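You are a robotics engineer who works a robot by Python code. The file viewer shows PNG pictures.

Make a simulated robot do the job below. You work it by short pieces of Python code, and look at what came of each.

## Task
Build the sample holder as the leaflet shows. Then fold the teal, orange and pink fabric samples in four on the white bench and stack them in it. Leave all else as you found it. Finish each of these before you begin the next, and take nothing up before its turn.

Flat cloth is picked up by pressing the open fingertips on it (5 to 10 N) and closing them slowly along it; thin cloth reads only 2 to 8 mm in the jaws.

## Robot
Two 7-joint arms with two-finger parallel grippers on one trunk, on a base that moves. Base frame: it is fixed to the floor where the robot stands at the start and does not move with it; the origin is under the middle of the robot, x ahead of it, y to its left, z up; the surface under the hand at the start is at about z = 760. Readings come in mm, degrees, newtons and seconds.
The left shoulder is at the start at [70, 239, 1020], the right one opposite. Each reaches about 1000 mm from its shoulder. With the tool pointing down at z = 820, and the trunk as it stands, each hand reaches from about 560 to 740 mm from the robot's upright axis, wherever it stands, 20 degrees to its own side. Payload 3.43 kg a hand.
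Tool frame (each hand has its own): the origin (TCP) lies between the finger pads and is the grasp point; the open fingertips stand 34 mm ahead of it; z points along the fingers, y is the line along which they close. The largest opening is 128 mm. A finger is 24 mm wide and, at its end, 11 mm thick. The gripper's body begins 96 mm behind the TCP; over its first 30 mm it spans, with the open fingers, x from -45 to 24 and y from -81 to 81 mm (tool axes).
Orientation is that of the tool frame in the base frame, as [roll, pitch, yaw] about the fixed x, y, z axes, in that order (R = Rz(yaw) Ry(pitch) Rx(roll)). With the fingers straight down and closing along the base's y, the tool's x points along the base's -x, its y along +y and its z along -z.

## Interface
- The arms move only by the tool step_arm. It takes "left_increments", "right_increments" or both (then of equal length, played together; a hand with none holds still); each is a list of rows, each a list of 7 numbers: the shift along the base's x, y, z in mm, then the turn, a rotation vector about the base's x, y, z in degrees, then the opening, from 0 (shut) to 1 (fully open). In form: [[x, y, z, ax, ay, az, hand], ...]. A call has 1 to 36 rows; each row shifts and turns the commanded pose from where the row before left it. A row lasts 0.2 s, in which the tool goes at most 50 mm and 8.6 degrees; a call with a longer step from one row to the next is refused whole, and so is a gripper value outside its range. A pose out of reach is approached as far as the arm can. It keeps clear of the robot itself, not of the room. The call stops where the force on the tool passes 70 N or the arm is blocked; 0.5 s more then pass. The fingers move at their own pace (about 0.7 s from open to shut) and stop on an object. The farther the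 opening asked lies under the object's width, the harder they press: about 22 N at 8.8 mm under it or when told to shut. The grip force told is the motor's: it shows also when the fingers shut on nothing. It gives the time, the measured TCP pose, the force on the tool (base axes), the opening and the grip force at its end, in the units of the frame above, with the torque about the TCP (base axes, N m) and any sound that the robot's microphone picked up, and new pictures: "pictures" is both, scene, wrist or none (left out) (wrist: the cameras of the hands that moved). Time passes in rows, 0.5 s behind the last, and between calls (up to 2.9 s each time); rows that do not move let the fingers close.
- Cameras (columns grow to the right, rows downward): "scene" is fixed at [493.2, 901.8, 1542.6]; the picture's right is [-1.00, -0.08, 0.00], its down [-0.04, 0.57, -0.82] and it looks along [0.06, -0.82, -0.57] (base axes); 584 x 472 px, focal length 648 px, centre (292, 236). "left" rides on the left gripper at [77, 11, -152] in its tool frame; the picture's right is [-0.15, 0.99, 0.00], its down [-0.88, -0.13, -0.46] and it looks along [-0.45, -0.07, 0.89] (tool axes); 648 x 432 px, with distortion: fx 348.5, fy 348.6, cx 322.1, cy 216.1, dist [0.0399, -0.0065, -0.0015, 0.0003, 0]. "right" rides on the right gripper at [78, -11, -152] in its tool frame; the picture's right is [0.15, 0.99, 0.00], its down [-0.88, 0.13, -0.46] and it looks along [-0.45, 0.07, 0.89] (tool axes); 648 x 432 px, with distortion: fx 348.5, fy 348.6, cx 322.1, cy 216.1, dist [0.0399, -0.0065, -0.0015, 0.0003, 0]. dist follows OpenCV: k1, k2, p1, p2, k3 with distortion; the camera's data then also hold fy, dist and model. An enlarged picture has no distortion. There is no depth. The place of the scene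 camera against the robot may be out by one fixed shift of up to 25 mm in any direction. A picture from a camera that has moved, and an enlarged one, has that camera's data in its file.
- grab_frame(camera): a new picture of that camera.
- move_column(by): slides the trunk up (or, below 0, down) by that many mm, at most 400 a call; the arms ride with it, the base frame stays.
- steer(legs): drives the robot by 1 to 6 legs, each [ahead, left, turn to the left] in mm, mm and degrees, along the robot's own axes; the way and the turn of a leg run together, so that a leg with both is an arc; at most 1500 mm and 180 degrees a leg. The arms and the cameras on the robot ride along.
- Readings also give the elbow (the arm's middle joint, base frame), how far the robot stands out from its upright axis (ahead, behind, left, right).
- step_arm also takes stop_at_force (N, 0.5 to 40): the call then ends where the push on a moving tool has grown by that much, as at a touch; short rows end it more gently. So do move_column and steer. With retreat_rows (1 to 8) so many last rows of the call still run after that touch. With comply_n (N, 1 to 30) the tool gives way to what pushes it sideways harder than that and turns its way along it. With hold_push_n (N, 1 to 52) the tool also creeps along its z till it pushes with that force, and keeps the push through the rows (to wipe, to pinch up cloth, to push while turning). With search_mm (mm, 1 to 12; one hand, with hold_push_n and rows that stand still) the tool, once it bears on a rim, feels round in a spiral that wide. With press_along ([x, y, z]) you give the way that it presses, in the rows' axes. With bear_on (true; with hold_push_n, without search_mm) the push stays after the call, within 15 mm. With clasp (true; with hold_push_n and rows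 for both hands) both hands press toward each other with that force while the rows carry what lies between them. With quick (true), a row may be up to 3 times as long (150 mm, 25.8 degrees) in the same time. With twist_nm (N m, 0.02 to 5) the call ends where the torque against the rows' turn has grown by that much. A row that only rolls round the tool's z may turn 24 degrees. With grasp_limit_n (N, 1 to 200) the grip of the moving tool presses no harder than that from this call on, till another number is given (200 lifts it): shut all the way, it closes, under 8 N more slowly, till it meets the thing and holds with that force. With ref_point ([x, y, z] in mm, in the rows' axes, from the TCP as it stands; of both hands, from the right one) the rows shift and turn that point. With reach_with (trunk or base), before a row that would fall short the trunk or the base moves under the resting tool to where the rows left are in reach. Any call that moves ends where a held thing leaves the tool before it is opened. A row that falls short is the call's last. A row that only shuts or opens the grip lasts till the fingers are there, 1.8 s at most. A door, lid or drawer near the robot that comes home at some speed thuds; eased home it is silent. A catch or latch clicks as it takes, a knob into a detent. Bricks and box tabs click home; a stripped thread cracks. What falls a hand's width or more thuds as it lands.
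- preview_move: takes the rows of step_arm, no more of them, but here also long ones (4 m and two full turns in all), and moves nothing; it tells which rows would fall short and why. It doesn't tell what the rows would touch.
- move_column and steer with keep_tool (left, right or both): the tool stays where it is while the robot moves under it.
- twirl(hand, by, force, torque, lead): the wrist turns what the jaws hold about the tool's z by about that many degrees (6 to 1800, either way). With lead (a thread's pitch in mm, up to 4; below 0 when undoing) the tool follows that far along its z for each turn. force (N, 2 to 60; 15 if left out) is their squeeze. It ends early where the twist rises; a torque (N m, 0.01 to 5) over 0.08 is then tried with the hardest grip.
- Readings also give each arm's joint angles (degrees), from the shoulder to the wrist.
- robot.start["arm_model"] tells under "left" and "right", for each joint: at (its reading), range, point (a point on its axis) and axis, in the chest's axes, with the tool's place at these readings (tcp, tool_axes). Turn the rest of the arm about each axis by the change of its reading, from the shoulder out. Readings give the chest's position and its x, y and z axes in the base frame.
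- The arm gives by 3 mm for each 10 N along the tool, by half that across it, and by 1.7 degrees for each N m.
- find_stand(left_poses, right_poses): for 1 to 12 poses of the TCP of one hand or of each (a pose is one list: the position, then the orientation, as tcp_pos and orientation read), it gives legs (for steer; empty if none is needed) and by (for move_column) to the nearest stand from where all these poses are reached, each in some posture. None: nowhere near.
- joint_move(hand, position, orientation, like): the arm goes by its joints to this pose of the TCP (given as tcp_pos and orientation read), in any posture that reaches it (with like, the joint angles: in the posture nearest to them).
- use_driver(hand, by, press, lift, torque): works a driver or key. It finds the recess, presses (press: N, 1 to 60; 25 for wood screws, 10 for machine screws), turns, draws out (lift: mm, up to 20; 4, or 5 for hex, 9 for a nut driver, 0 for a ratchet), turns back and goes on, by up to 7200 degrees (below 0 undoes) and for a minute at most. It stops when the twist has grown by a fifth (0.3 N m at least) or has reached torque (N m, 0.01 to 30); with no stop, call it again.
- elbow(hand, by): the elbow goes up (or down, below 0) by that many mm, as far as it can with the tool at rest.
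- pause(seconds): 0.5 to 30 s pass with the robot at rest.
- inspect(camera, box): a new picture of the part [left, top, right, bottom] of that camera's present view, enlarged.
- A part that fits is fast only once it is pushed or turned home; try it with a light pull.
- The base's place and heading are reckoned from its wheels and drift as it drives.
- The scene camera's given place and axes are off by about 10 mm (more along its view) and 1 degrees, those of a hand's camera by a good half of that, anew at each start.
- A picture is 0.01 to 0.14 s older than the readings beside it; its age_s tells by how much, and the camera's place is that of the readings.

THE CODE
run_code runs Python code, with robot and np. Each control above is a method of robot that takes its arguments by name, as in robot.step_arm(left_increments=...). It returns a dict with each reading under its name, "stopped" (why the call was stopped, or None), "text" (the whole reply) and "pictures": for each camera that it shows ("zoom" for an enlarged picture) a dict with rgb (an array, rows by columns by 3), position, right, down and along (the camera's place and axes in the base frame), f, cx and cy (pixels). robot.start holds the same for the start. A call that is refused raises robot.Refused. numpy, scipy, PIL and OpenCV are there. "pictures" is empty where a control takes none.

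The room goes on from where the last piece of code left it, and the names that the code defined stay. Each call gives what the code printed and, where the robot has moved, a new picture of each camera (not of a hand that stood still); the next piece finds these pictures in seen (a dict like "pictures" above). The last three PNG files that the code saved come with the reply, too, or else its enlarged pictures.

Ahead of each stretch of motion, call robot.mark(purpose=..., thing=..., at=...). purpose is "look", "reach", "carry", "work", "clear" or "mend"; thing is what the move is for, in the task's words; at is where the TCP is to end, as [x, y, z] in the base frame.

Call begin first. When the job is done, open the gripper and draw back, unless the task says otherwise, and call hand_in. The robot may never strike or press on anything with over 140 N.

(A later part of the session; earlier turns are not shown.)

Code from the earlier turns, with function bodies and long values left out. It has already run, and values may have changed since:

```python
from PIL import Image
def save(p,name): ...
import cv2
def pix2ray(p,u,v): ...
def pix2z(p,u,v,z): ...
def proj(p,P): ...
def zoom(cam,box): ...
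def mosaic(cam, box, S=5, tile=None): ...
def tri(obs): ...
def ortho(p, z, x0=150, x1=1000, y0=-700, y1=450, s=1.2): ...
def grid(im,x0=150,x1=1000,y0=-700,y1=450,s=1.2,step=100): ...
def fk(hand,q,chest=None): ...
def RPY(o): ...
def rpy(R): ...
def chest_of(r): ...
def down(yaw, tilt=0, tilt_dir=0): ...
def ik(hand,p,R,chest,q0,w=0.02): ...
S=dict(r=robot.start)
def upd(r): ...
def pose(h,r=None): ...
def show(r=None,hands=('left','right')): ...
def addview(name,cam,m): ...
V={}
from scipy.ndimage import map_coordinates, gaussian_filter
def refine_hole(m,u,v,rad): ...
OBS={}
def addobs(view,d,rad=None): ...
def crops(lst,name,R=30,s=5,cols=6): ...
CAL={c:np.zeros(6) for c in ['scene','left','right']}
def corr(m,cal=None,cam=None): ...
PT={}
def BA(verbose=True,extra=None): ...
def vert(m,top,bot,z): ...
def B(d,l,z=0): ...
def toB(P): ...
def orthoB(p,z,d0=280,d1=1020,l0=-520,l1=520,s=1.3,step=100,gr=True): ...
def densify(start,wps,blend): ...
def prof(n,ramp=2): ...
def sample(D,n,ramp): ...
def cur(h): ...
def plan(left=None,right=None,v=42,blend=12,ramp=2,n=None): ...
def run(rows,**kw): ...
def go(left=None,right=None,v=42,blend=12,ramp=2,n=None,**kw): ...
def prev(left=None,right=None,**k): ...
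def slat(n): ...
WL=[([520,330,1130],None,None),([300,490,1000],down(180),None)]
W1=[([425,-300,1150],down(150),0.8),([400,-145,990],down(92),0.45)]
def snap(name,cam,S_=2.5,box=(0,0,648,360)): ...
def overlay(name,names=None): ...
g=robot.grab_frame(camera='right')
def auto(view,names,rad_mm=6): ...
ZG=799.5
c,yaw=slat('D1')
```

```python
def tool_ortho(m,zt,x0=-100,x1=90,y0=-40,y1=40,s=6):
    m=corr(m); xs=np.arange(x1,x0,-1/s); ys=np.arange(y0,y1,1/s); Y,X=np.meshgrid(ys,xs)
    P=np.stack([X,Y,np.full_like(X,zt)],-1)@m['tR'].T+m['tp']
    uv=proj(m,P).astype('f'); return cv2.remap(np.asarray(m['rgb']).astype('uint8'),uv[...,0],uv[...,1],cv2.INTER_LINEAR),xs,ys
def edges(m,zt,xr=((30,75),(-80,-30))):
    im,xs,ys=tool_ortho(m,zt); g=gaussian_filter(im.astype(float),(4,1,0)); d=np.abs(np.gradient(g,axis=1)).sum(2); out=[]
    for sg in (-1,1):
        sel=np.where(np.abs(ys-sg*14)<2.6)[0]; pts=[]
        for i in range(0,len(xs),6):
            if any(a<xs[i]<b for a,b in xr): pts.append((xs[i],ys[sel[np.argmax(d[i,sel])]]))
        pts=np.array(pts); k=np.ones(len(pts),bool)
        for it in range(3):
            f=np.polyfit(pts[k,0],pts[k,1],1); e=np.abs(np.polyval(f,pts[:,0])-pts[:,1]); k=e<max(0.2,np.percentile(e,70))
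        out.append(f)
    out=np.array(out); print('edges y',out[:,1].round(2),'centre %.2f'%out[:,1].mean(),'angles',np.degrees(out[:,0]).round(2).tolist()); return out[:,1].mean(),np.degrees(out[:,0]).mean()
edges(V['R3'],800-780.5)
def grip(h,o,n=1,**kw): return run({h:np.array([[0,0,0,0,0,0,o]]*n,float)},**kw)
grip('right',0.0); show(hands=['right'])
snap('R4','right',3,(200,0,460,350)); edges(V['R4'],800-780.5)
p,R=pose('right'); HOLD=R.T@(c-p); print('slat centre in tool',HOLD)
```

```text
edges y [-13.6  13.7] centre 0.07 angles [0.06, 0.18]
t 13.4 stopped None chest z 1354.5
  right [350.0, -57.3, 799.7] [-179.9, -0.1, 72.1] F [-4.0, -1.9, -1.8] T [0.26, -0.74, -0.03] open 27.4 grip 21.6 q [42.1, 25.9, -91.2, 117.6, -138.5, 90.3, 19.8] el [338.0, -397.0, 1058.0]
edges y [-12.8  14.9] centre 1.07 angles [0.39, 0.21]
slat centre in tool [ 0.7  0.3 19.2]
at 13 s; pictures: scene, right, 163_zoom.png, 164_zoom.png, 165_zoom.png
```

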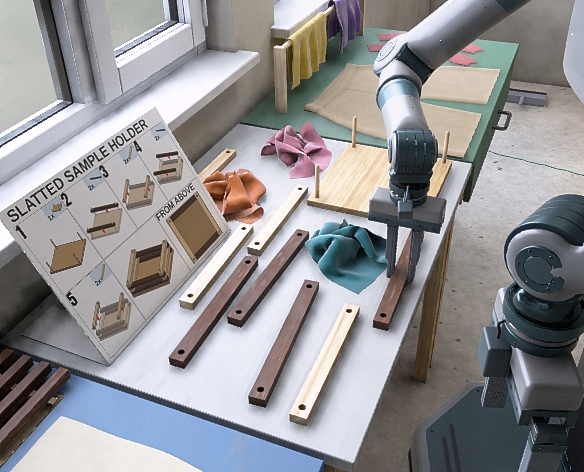

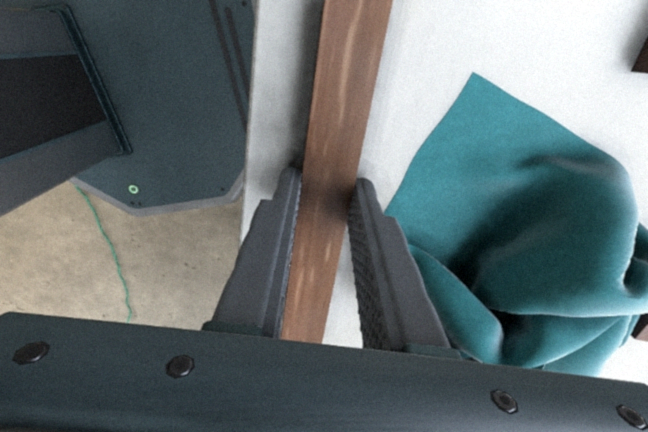

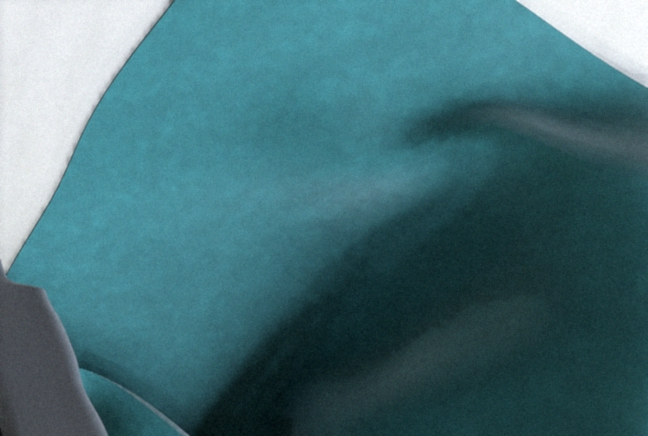

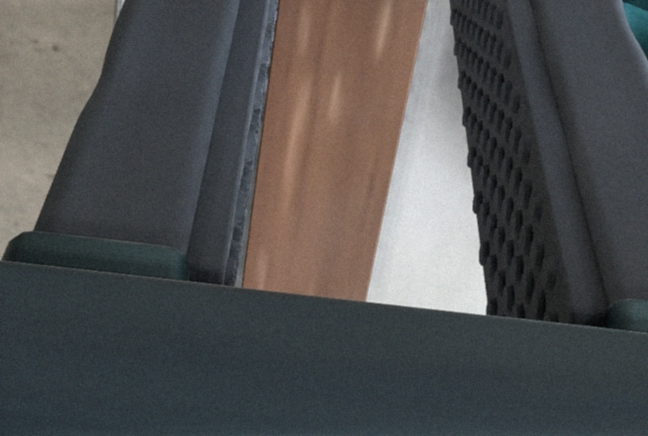

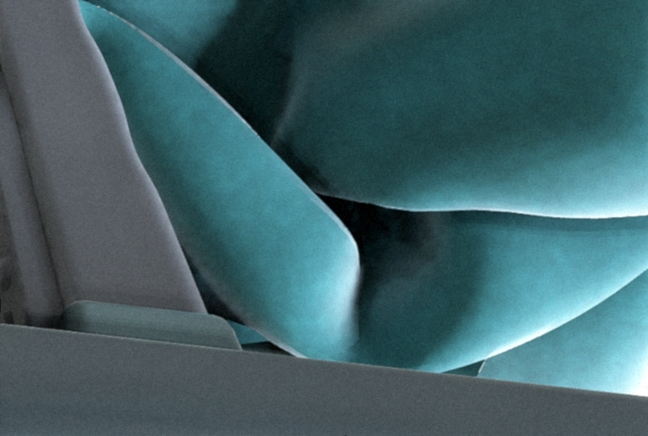

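```python
def line_con(view,yc,ang,zt):
    m=corr(V[view]); out=[]
    for x in (60,-60):
        out.append((view,proj(m,m['tp']+m['tR']@np.array([x,yc+np.radians(ang)*x,zt])),zt))
    return out
LC=line_con('R4',1.07,0.30,19.2)
def extra(cal,P):
    res=[]
    for view,uv,zt in LC:
        m=corr(V[view],cal); o,d=pix2ray(m,*uv); o=m['tR'].T@(o-m['tp']); d=m['tR'].T@d
        res.append((o+d*(zt-o[2])/d[2])[1]/0.25)
    return res
BA(extra=extra)
c,yaw=slat('D1'); p,R=pose('right'); HOLD=R.T@(c-p); print(HOLD)
def side(a,b):
    d=PT[b]-PT[a]; return (PT[a]+PT[b])/2,np.degrees(np.arctan2(d[1],d[0]))
t,ty=side('Dt','At')
Rt=down(ty); tp=t-Rt@np.array([HOLD[0],0,0]); tp[2]=864.3+37+6
W=[([p[0],p[1],925],None,None),([tp[0]+20,tp[1]+60,925],Rt,None),(tp,None,None)]
prev(right=W)
```

```text
scene [ 10.49   4.68 -19.08  -0.49  -0.01   1.3 ] +- [3.4  3.14 3.33 0.06 0.14 0.1 ]
left [ 0.92 -0.33 -2.46  0.12  0.1  -0.62] +- [1.21 1.85 3.15 0.13 0.13 0.15]
right [-1.23  0.21  4.56  0.06 -0.16 -0.25] +- [0.47 1.76 3.03 0.09 0.09 0.13]
At [ 301.3 -244.6  863.5] +- [0.7 0.6 3.4]
Bt [ 518.2 -320.   863.5] +- [0.7 0.5 3.4]
Ct [ 432.8 -564.7  863.6] +- [1.  0.8 3.4]
D1l [388.7  66.3 779.8] +- [1.  1.  3.4]
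D1r [ 309.9 -181.3  779.7] +- [0.7 0.7 3.4]
D2l [587.5 244.  779.8] +- [1.4 1.2 3.4]
D2r [522.7  -7.6 779.8] +- [0.9 0.9 3.4]
D3l [644.6  68.3 779.7] +- [1.1 1.  3.4]
D3r [ 549.5 -173.4  779.7] +- [0.7 0.7 3.4]
D4l [726.9 170.1 779.8] +- [1.4 1.2 3.4]
D4r [645.6 -76.5 779.8] +- [0.8 0.8 3.4]
Dt [ 216.3 -490.   863.5] +- [1.2 1.6 3.4]
L1l [521.5 275.5 779.8] +- [1.5 1.3 3.4]
L1r [449.5  57.4 779.7] +- [1.  1.  3.4]
L2l [ 634.2 -139.1  779.7] +- [0.8 0.8 3.4]
L2r [ 558.8 -355.9  779.8] +- [0.7 0.6 3.4]
L3l [739.2  27.4 779.7] +- [1.1 1.1 3.4]
L3r [ 667.9 -191.1  779.7] +- [0.8 0.8 3.4]
L4l [ 825.2 -311.7  779.7] +- [1.2 1.2 3.4]
L4r [ 750.1 -529.   779.7] +- [1.1 1.1 3.4]
rms 0.25518136656434454 worst [(0.4, ('R1', 'L4l')), (0.4, ('R2', 'D4r')), (0.6, ('R1', 'Bt')), (0.6, ('R1', 'Ct')), (1.1, ('R1', 'At'))]
D1r D1l len 259.8 ang 72.34 mid [349.3 -57.5 779.7]
D2r D2l len 259.8 ang 75.56 mid [555.1 118.2 779.8]
D3r D3l len 259.8 ang 68.54 mid [597.1 -52.6 779.7]
D4r D4l len 259.7 ang 71.76 mid [686.3  46.8 779.8]
L1r L1l len 229.7 ang 71.75 mid [485.5 166.4 779.8]
L2r L2l len 229.5 ang 70.82 mid [ 596.5 -247.5  779.8]
L3r L3l len 229.8 ang 71.94 mid [703.6 -81.9 779.7]
L4r L4l len 229.9 ang 70.95 mid [ 787.7 -420.3  779.7]
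Dt At len 259.7 ang 70.90 mid [ 258.8 -367.3  863.5]
Ct Bt len 259.1 ang 70.75 mid [ 475.5 -442.3  863.5]
At Bt len 229.7 ang -19.16 mid [ 409.8 -282.3  863.5]
Dt Ct len 229.0 ang -19.02 mid [ 324.5 -527.3  863.5]
[-0.4 -0.6 20. ]
13 rows
right hand would fall short: row 8, 9, 10, 11 (row 8: joint 4 at its end (1 is at the shoulder); short by 18.0 mm and 0.0 degrees; the last pose is in reach with the trunk moved by 50.0 mm; with reach_with the robot looks for a place from which the rows are in reach)
at 13 s; pictures: scene
```

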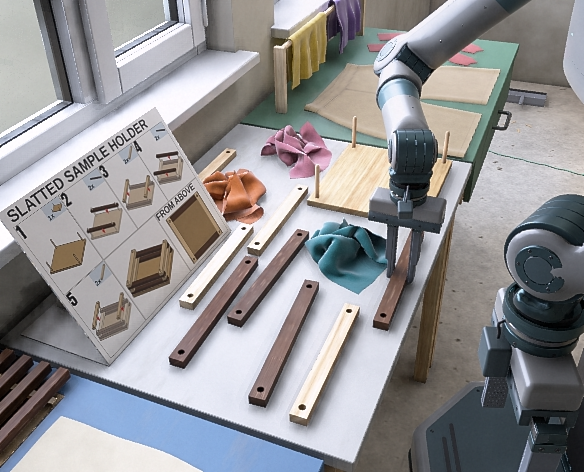

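```python
robot.mark(purpose='carry',thing='first dark slat onto the front dowels',at=[float(tp[0]),float(tp[1]),818])
upd(robot.move_column(by=90)); show(hands=['right'])
p,R=pose('right')
tp[2]=863.5+38+6
W=[([p[0]-8,p[1]-12,922],None,None),([tp[0]+12,tp[1]+35,922],Rt,None),(tp,None,None)]
rows=plan(right=W,v=36,blend=8)
pv=robot.preview_move(right_increments=rows['right'].tolist()); print(pv['text'])
if 'every row' in pv['text']:
    run(rows); show(hands=['right']); print(tp,ty)
    m=addview('S2','scene',mosaic('scene',[380,110,480,250],6)); save(m,'a.png')
    snap('R5','right'); Image.fromarray(overlay('R5')).save('b.png')
```

```text
t 15.2 stopped None chest z 1444.8
  right [350.0, -57.0, 889.7] [-179.9, -0.1, 72.1] F [-4.5, -2.3, -3.5] T [0.34, -0.81, -0.06] open 27.4 grip 21.5 q [42.4, 25.8, -91.6, 117.6, -138.4, 90.1, 20.1] el [339.0, -397.0, 1149.0]
every row is in reach
t 19.0 stopped None chest z 1444.6
  right [260.0, -366.4, 907.6] [179.8, 0.1, 70.8] F [-4.1, -2.1, -3.1] T [0.32, -0.75, -0.05] open 27.4 grip 21.9 q [35.1, 73.0, -93.7, 132.7, -144.7, 64.1, 3.2] el [158.0, -640.0, 1316.0]
[ 258.9 -366.9  907.5] 70.89525848822508
Dt 744.5 854.3;
at 19 s; pictures: scene, right, left, a.png, b.png
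```

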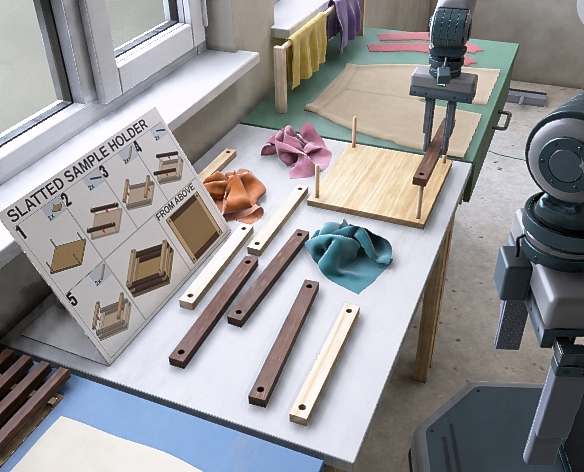

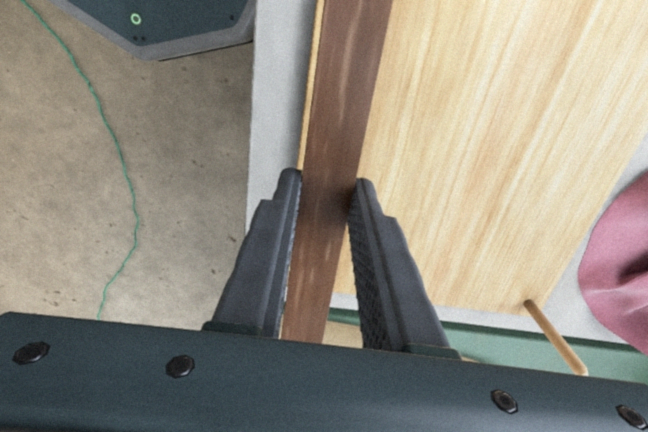

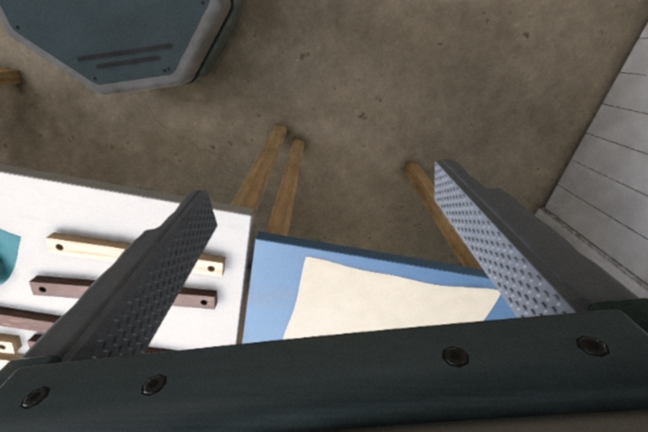

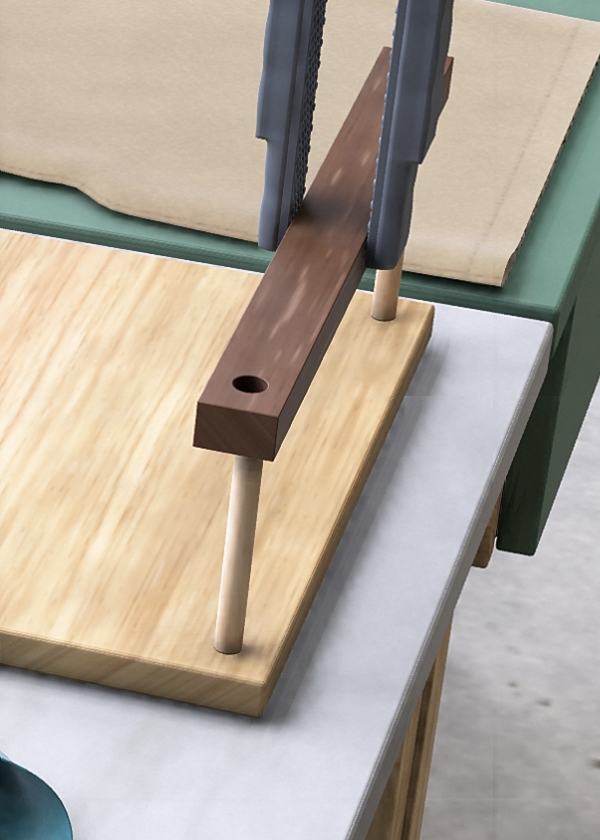

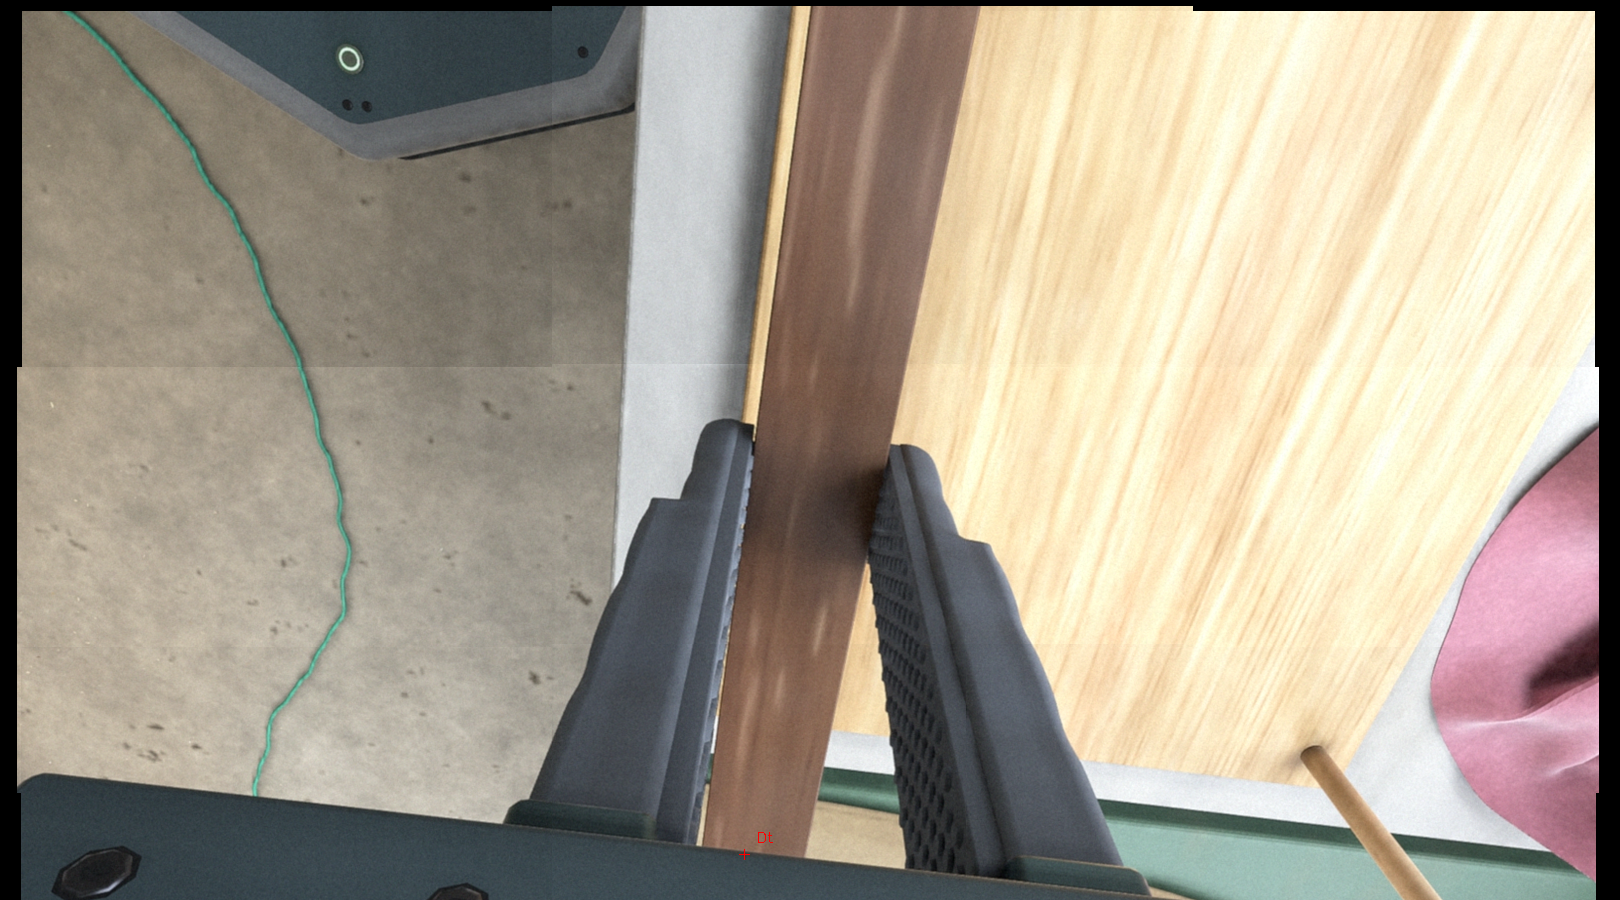

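```python
m=corr(V['S2']); u,v,_=refine_hole(V['S2'],250,384,14); p,R=pose('right')
zt=p[2]-20
h=pix2z(m,u,v,zt); print('hole',h,'At',PT['At'],'diff (d,l)',toB(h-PT['At']))
print('expected hole',p+R@np.array([HOLD[0]+130,0,20]))
f1=pix2z(m,384,46,zt); f2=pix2z(m,453,57,zt); print('far end',toB((f1+f2)/2-PT['Dt']))
n1=pix2z(m,197,402,zt); n2=pix2z(m,278,417,zt); print('near end',toB((n1+n2)/2-PT['At']))
m5=corr(V['R5']); print('peg C base',pix2z(m5,1311,752,780),PT['Ct'])
edges(V['R5'],20)
```

```text
hole [ 303.8 -242.8  887.6] At [ 301.3 -244.6  863.5] diff (d,l) [ 1.8  2.6 24.1]
expected hole [ 302.7 -244.1  887.4]
far end [  2.  -17.5  24.1]
near end [ 1.4 20.8 24.1]
peg C base [ 430.6 -562.7  780. ] [ 432.8 -564.7  863.6]
edges y [-14.1  13.5] centre -0.30 angles [-0.13, -0.04]
at 19 s; pictures: none, as the robot has not moved
```

```python
def lower(dxy,z_end,f=9,dyaw=0):
    p,R=pose('right'); dz=p[2]-z_end
    rows=[[dxy[0],dxy[1],-2,0,0,dyaw,0]]; n=int(np.ceil((dz-2)/5)); rows+=[[0,0,-(dz-2)/n,0,0,0,0]]*n
    return run({'right':np.array(rows)},stop_at_force=f)
r=lower(B(-1.6,-1.3),816.0); show(hands=['right']); print(r['text'][:300])
m=addview('S3','scene',mosaic('scene',[300,110,480,250],5)); save(m,'a.png')
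```

```text
t 23.7 stopped stopped in row 19 (right hand): the force on the tool changed by as much as was asked; the commanded pose now lies on the row's line, as far along as the tool got chest z 1444.8
  right [257.4, -366.8, 817.4] [179.8, 0.1, 70.8] F [0.5, -0.2, -0.3] T [0.02, 0.08, 0.02] open 27.4 grip 22.0 q [30.4, 65.7, -96.4, 119.1, -150.3, 56.1, 4.5] el [171.0, -616.0, 1266.0]
t: 23.7
left_tcp_pos: [298.5, 491.0, 1092.1]
left_orientation: [180.0, -0.1, 179.8]
left_contact_force: [-0.4, 0.3, 0.2]
left_ft_torque: [-0.07, -0.06, 0.0]
left_opening: 128.0
left_finger_force: 0.2
left_joint angles: [68.6, 98.9, -95.0, 136.0, 72.8, -69.7, 39.9]
left_elbow: [37.0, 668.0, 1455.0]
r
at 24 s; pictures: scene, right, a.png
```

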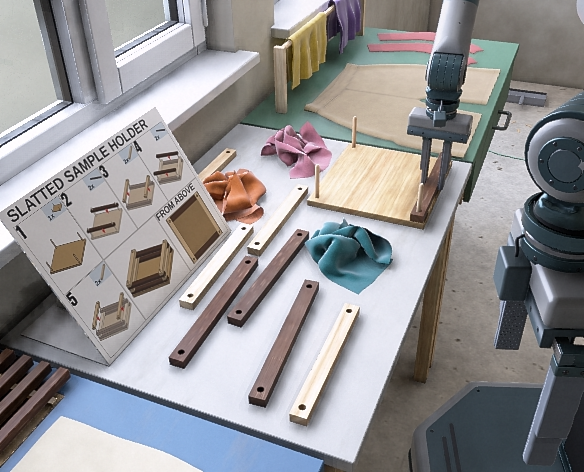

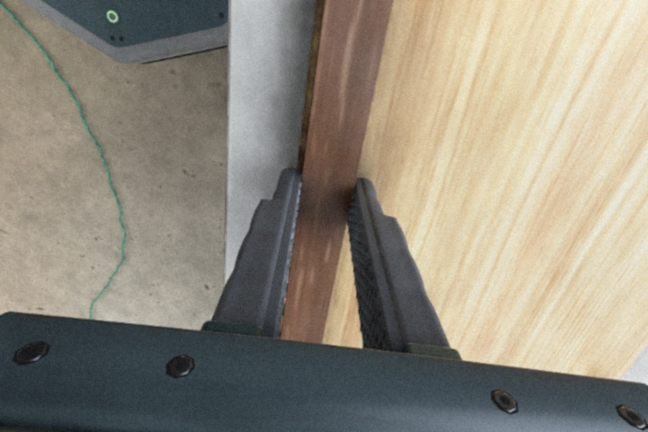

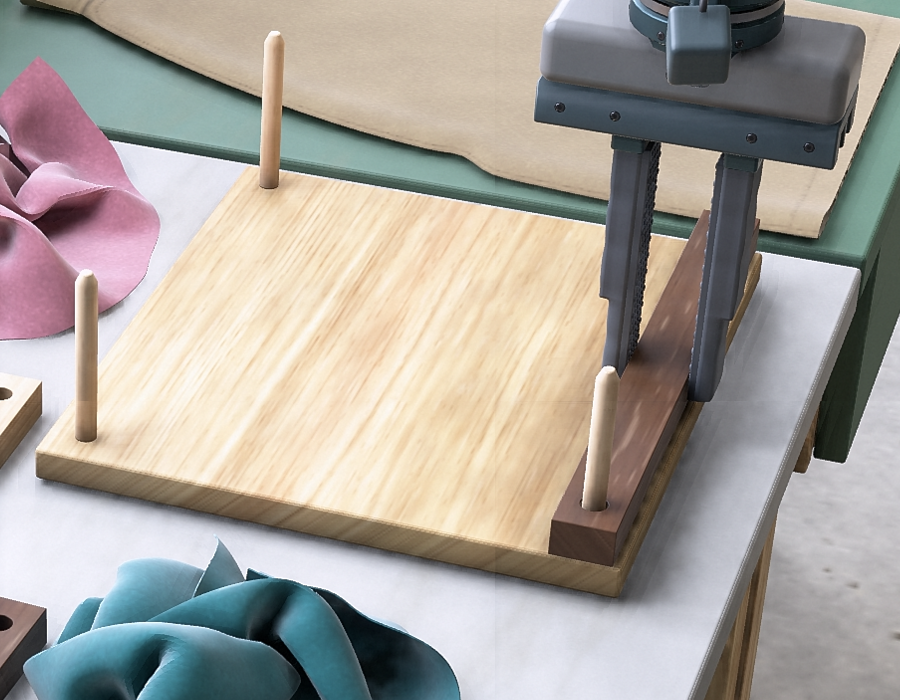

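```python
def safe(rows):
    pv=robot.preview_move(**{h+'_increments':np.asarray(a)[:36].tolist() for h,a in rows.items()})
    ok='every row' in pv['text']
    if not ok: print('PREVIEW:',pv['text'])
    return ok
def release_and_reach(n,label,zc=922,R=None,op=0.315):
    p,R0=pose('right'); c,yaw=slat(n); R=down(yaw) if R is None else R
    rows=plan(right=[([p[0],p[1],zc],None,op),([c[0],c[1],zc-10],R,op),([c[0],c[1],ZG],None,op)],v=44,blend=18)
    rows['right'][:,6]=op
    if not safe(rows): return False
    robot.mark(purpose='clear',thing='slat just set on the dowels',at=[float(p[0]),float(p[1]),float(zc)])
    grip('right',op)
    robot.mark(purpose='reach',thing=label,at=[float(c[0]),float(c[1]),ZG])
    run(rows); show(hands=['right']); print('target',c,yaw); return True
def take(n):
    global HOLD
    v=snap('t','right',3,(200,0,460,350)); p,R=pose('right'); edges(v,p[2]-779.7)
    grip('right',0.0); p,R=pose('right'); c,_=slat(n); HOLD=R.T@(c-p); print('HOLD',HOLD,'open',S['r']['right_opening'])
    v=snap('t','right',3,(200,0,460,350)); return edges(v,HOLD[2])
release_and_reach('D3','second dark slat')
save(snap('R6','right'),'a.png')
```

```text
t 29.0 stopped None chest z 1444.8
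  right [597.4, -53.2, 799.3] [179.9, 0.0, 68.8] F [-0.3, 0.2, 0.3] T [-0.05, -0.05, 0.02] open 40.4 grip 0.1 q [50.4, 11.7, -86.4, 62.5, -123.7, 68.7, -12.8] el [400.0, -295.0, 1175.0]
target [597.1 -52.6 779.7] 68.53732117505697
at 29 s; pictures: scene, right, a.png
```

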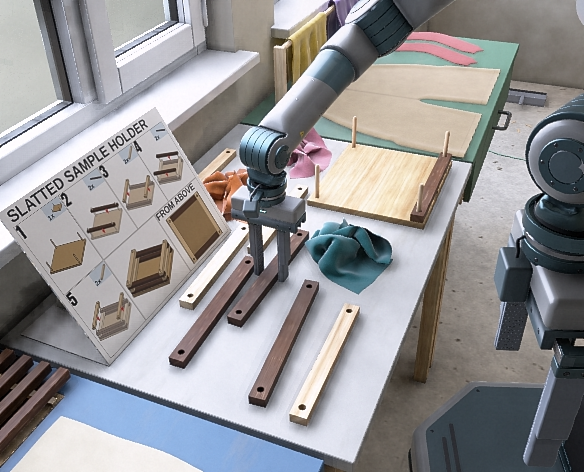

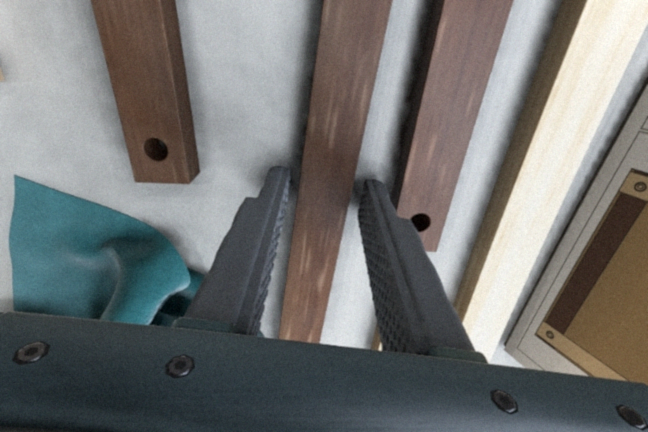

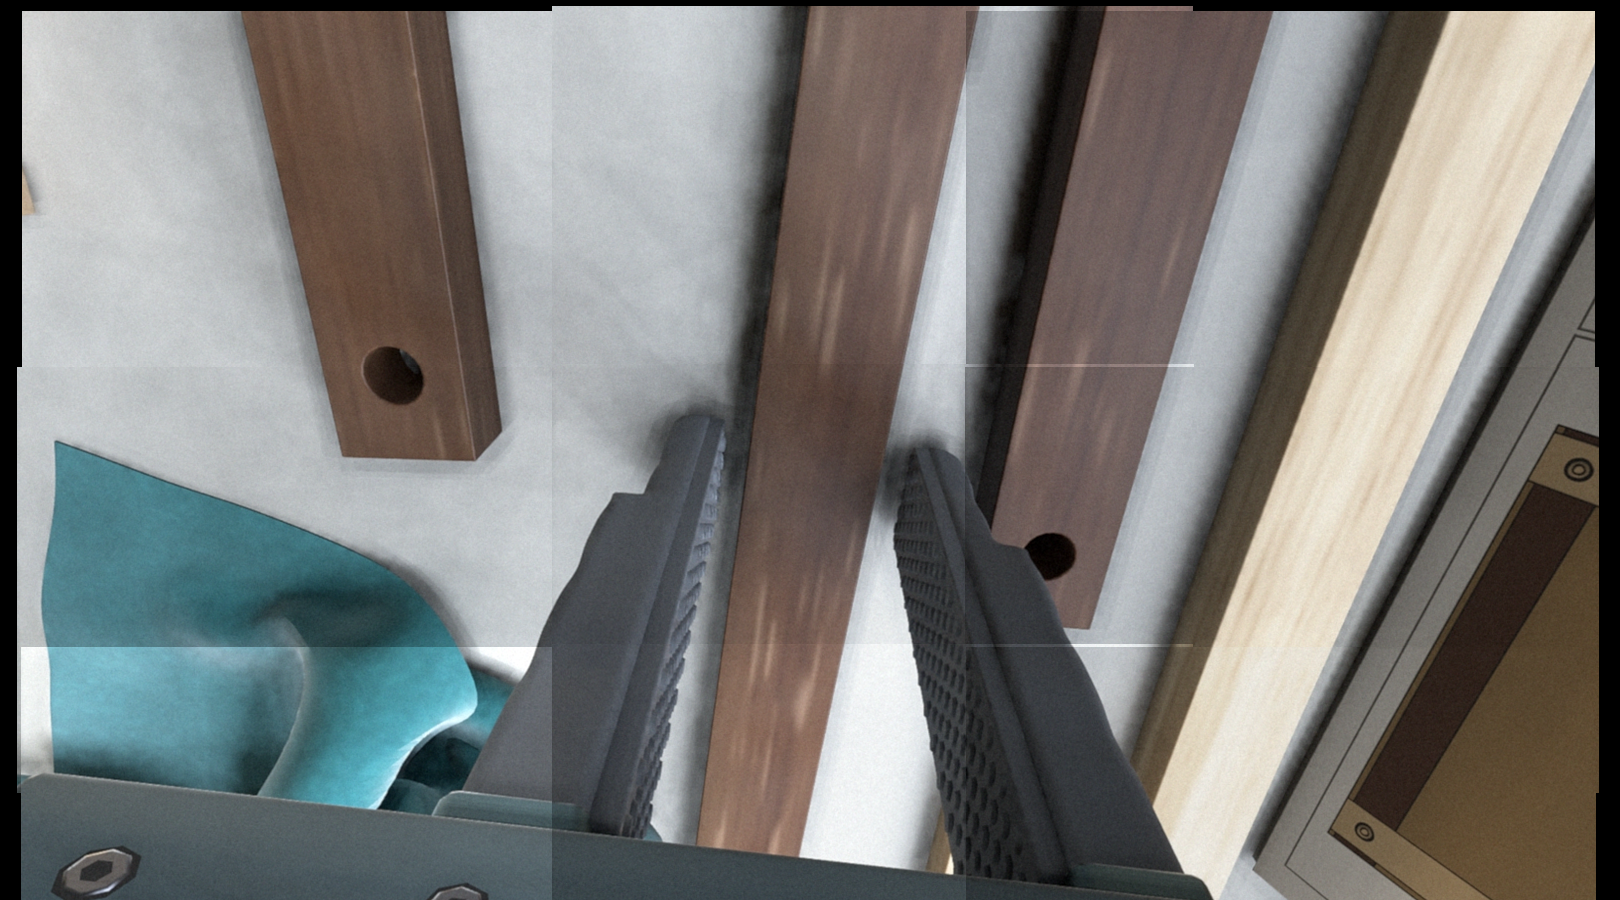

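```python
auto('R6',['D2r']); BA(verbose=False,extra=extra); print(CAL)
def peg_shift(names=('At','Bt','Ct','Dt')):
    now=mosaic('scene',[300,105,470,200],4); now['cam']='scene'; a=corr(now); b=corr(V['S1']); out={}
    for n in names:
        u0,v0=proj(b,PT[n]); u1,v1=proj(a,PT[n])
        T=cv2.getRectSubPix(np.asarray(b['rgb']),(17,19),(float(u0),float(v0+5))); I=cv2.getRectSubPix(np.asarray(a['rgb']),(61,61),(float(u1),float(v1+5)))
        k=4; res=cv2.matchTemplate(cv2.resize(I,None,fx=k,fy=k,interpolation=cv2.INTER_CUBIC),cv2.resize(T,None,fx=k,fy=k,interpolation=cv2.INTER_CUBIC),cv2.TM_CCOEFF_NORMED)
        _,mx,_,loc=cv2.minMaxLoc(res); du=loc[0]/k-22; dv=loc[1]/k-21
        out[n]=pix2z(a,u1+du,v1+dv,PT[n][2])-PT[n]; print(n,toB(out[n])[:2],round(mx,2),end='; ')
    print(); return out
peg_shift()
def carry(a,b,label,zend,flip=False,shift=np.zeros(3),zc=925):
    t,ty=side(a,b); ty+=180*flip; Rt=down(ty); tp=t+shift-Rt@np.array([HOLD[0],0,0]); tp[2]=PT['At'][2]+HOLD[2]+18+6
    p,R=pose('right')
    rows=plan(right=[([p[0],p[1],zc],None,None),([tp[0],tp[1],zc],Rt,None),(tp,None,None)],v=40,blend=14)
    if not safe(rows): return None
    robot.mark(purpose='carry',thing=label,at=[float(tp[0]),float(tp[1]),float(zend)])
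    run(rows); show(hands=['right']); print('target',tp,ty); return tp
take('D3')
tp=carry('Ct','Bt','second dark slat onto the rear dowels',817.5)
def hover_check(a,b,half):
    m=addview('S','scene',mosaic('scene',[290,95,480,250],6)); mc=corr(m); p,R=pose('right'); im=m['rgb'].copy(); E=[]
    for sg in (1,-1):
        e=p+R@np.array([HOLD[0]+sg*half,0,HOLD[2]]); n=min((a,b),key=lambda n:np.linalg.norm(PT[n]-e))
        u,v=proj(mc,e); rad=6*mc['f']/((e-mc['position'])@mc['along'])
        uu,vv,dia=refine_hole(m,u,v,rad*0.8); h=pix2z(mc,uu,vv,e[2])
        print(n,'kin',toB(e-PT[n])[:2],'seen',toB(h-PT[n])[:2],'dia %.1f'%(dia/rad*6))
        cv2.drawMarker(im,(int(round(uu)),int(round(vv))),(0,255,0),0,8,1); q=PT[n].copy(); q[2]=e[2]; u,v=proj(mc,q); cv2.drawMarker(im,(int(round(u)),int(round(v))),(255,0,0),1,8,1)
    Image.fromarray(im).save('a.png')
hover_check('Ct','Bt',129.8)
```

```text
D2r -0.2 6.6 12.9; 
{'scene': array([ 10. ,   4.1, -18.2,  -0.5,   0. ,   1.3]), 'left': array([ 0.5, -0.4, -2.6,  0.1,  0.1, -0.6]), 'right': array([-1.1, -0.1,  4.3,  0. , -0.2, -0.2])}
At [0.1 0. ] 0.99; Bt [0. 0.] 0.99; Ct [-0.1  0.3] 0.99; Dt [0. 0.] 1.0; 
edges y [-14.5  12.9] centre -0.80 angles [0.25, 0.37]
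HOLD [ 0.2 -0.8 19.1] open 27.4
edges y [-13.8  13.8] centre 0.03 angles [0.36, 0.24]
t 31.8 stopped stopped in row 9 (right hand): the held thing left the tool; the commanded pose is now the measured one chest z 1444.8
  right [566.5, -156.5, 926.2] [179.8, 0.1, 68.9] F [0.4, -0.7, 0.1] T [0.13, 0.07, 0.01] open 0.0 grip 15.5 q [56.1, 32.0, -83.7, 94.2, -119.9, 80.2, -5.7] el [388.0, -439.0, 1236.0]
  ! heard: thud
target [ 475.  -442.6  906.9] 70.70698489473375
Bt kin [ -5.1 300.4] seen [ -2.2 294.1] dia 21.2
Bt kin [-12.3  40.9] seen [-6.  31.5] dia 16.5
at 32 s; pictures: scene, right, a.png
```

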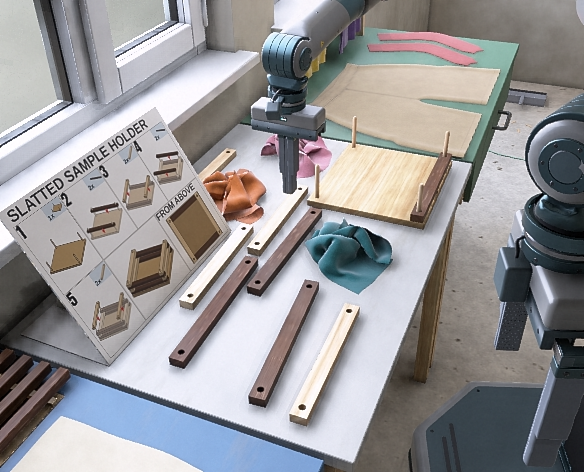

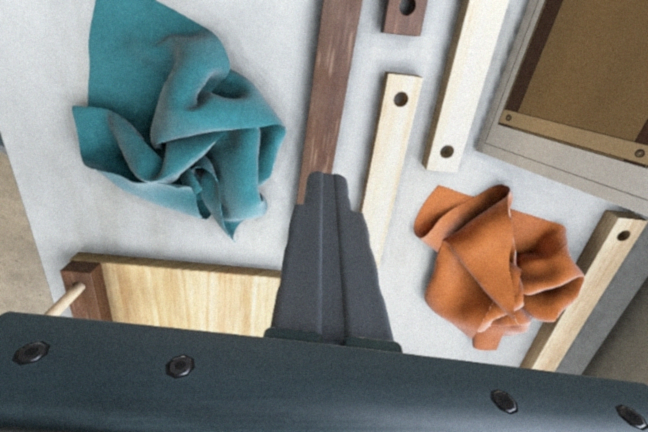

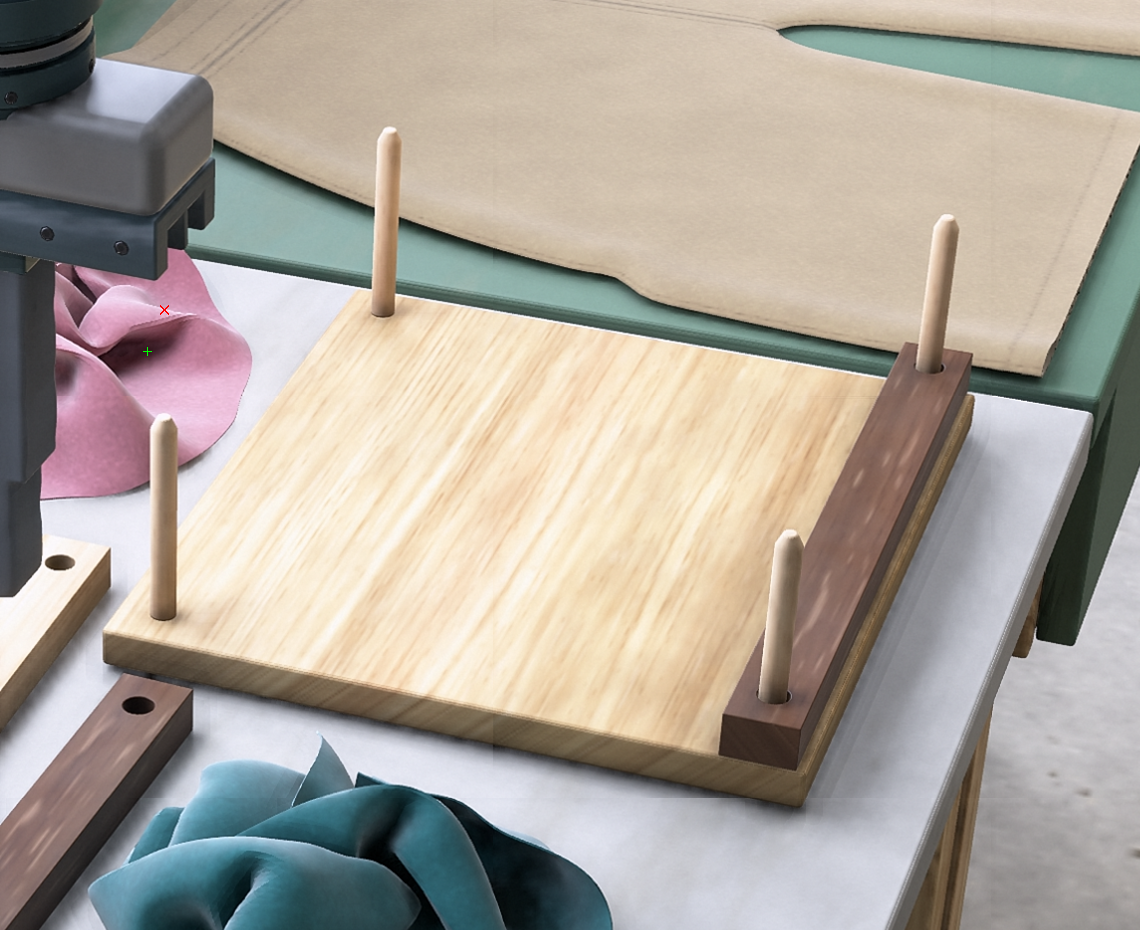

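```python
print(S['r']['text'])
peg_shift()
snap('R7','right'); Image.fromarray(overlay('R7')).save('a.png')
addview('S4','scene',mosaic('scene',[150,110,490,460],4)); Image.fromarray(overlay('S4')).save('b.png')
```

```text
t: 31.8
left_tcp_pos: [299.4, 493.1, 1090.8]
left_orientation: [-179.9, -0.1, 179.8]
left_contact_force: [0.1, 0.1, 0.3]
left_ft_torque: [-0.03, -0.02, -0.01]
left_opening: 128.0
left_finger_force: 0.0
left_joint angles: [68.6, 99.0, -95.0, 136.1, 72.6, -69.7, 39.9]
left_elbow: [37.0, 668.0, 1455.0]
right_tcp_pos: [566.5, -156.5, 926.2]
right_orientation: [179.8, 0.1, 68.9]
right_contact_force: [0.4, -0.7, 0.1]
right_ft_torque: [0.13, 0.07, 0.01]
right_opening: 0.0
right_finger_force: 15.5
right_joint angles: [56.1, 32.0, -83.7, 94.2, -119.9, 80.2, -5.7]
right_elbow: [388.0, -439.0, 1236.0]
right joints allow a turn about the tool's z of: [210.0, -170.0]
trunk travel left (down, up): [-925.0, 15.0]
robot x, y, heading: [-1.4, -1.6, -0.2]
stands out: [640.0, 300.0, 740.0, 510.0]
chest position: [4.7, 3.4, 1444.8]
chest axes: [[1.0, -0.0004, -0.0033], [0.0004, 1.0, -0.0025], [0.0033, 0.0024, 1.0]]
heard: thud
stopped in row 9 (right hand): the held thing left the tool; the commanded pose is now the measured one
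At [0.1 0. ] 0.98; Bt [0. 0.] 0.99; Ct [0. 0.] 0.99; Dt [0. 0.] 0.99; 
At 85.7 843.2; D1r 170.1 554.7; D3r 772.5 405.8; D4r 1015.1 26.3; L2l 1001.0 252.7; L2r 888.5 786.5; L3r 1115.3 382.6; L4l 1539.7 590.6; At 1086.5 295.3; Bt 668.8 217.6; Ct 819.9 26.6; D1l 936.4 821.2; D1r 1066.0 499.1; D2l 441.7 1117.6; D2r 636.9 704.8; D3l 354.4 807.5; D3r 598.4 498.0; D4l 124.0 967.6; D4r 391.1 607.8; Dt 1191.0 84.4; L1l 608.6 1188.9; L1r 796.6 803.5; L2l 428.1 533.3; L2r 599.5 314.6; L3l 160.9 741.4; L3r 374.8 473.8; L4l 125.3 347.2; L4r 312.1 167.9;
at 32 s; pictures: a.png, b.png
```

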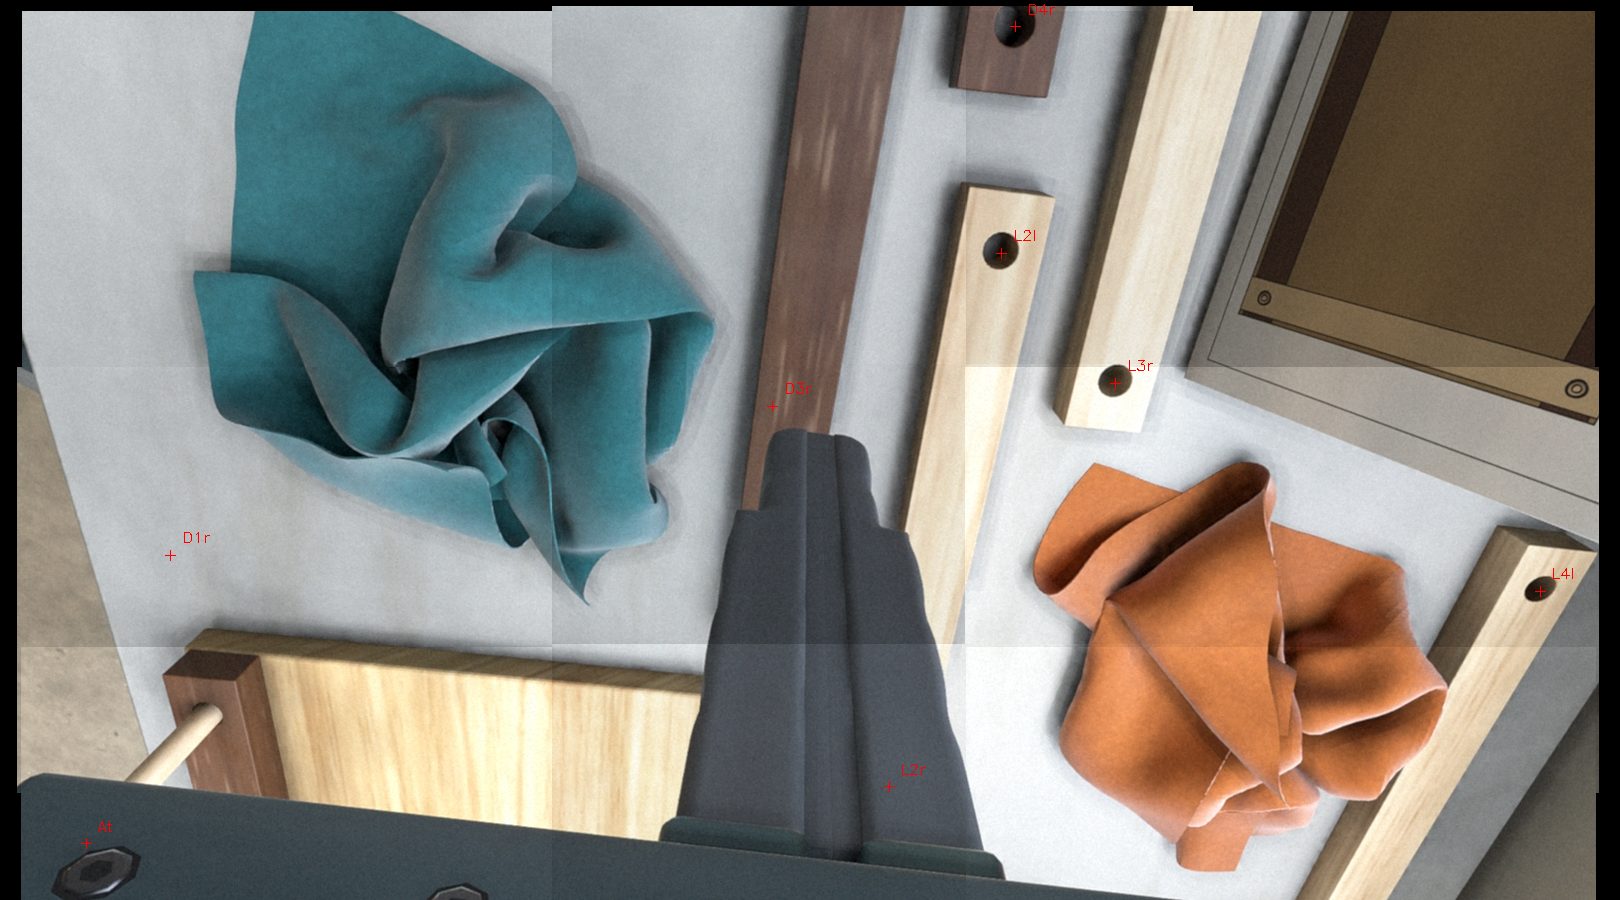

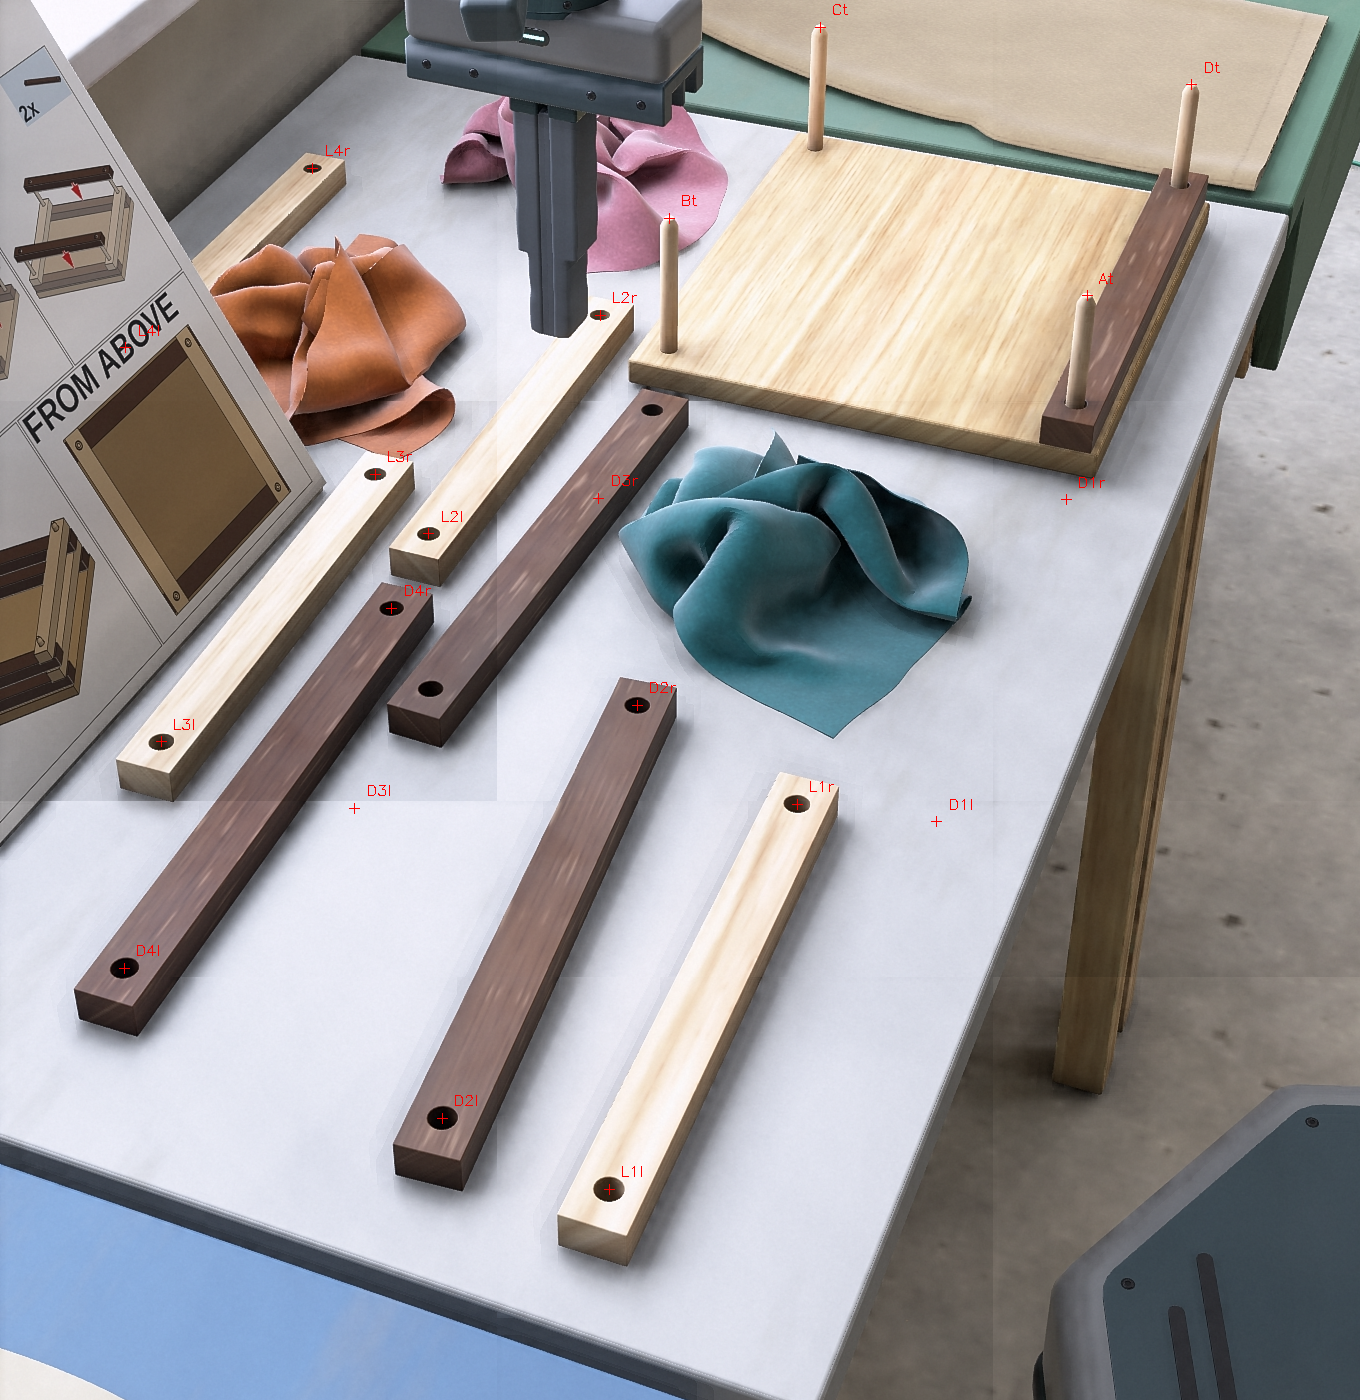

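```python
auto('R7',['D4r','L2l','L3r']); BA(verbose=False,extra=extra); print(CAL, PT['L2l'])
m=corr(V['S4']); ZT=PT['L2l'][2]
NEW={}
for n,(u,v) in dict(D5r=(651,410),D5l=(430,688)).items():
    uu,vv,_=refine_hole(V['S4'],u,v,9); NEW[n]=pix2z(m,uu,vv,ZT); print(n,toB(NEW[n]))
print(np.linalg.norm(NEW['D5r']-NEW['D5l']))
X,e=tri([(m,620,532),(corr(V['R7']),715,322)]); print('teal nearest',toB(X),e)
mz=addview('S5','scene',mosaic('scene',[265,150,315,200],12)); mc=corr(mz); p,R=pose('right'); im=mz['rgb'].copy()
for x in (12,-12):
    for y in (-11,0,11):
        u,v=proj(mc,p+R@np.array([x,y,34])); cv2.drawMarker(im,(int(u),int(v)),(255,0,0) if x>0 else (0,255,0),0,12,1)
Image.fromarray(im).save('a.png'); print('px per mm z',proj(mc,p)-proj(mc,p+[0,0,1]))
```

```text
D4r -0.8 -2.7 13.8; L2l -0.7 -2.5 12.4; L3r -0.5 -2.2 12.2; 
{'scene': array([ 10.6,   4.5, -18. ,  -0.5,   0. ,   1.3]), 'left': array([ 0.6, -0.6, -2.3,  0.1,  0.1, -0.6]), 'right': array([-1.1, -0.1,  4.7,  0. , -0.2, -0.2])} [ 633.9 -139.3  779.8]
D5r [580.8 -67.6 779.8]
D5l [589.5 191.7 779.8]
259.50421335811757
teal nearest [553.3  46.6 782.1] [0.5104259202021909, 0.5104259202019877]
px per mm z [0.1 5.5]
at 32 s; pictures: a.png
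```

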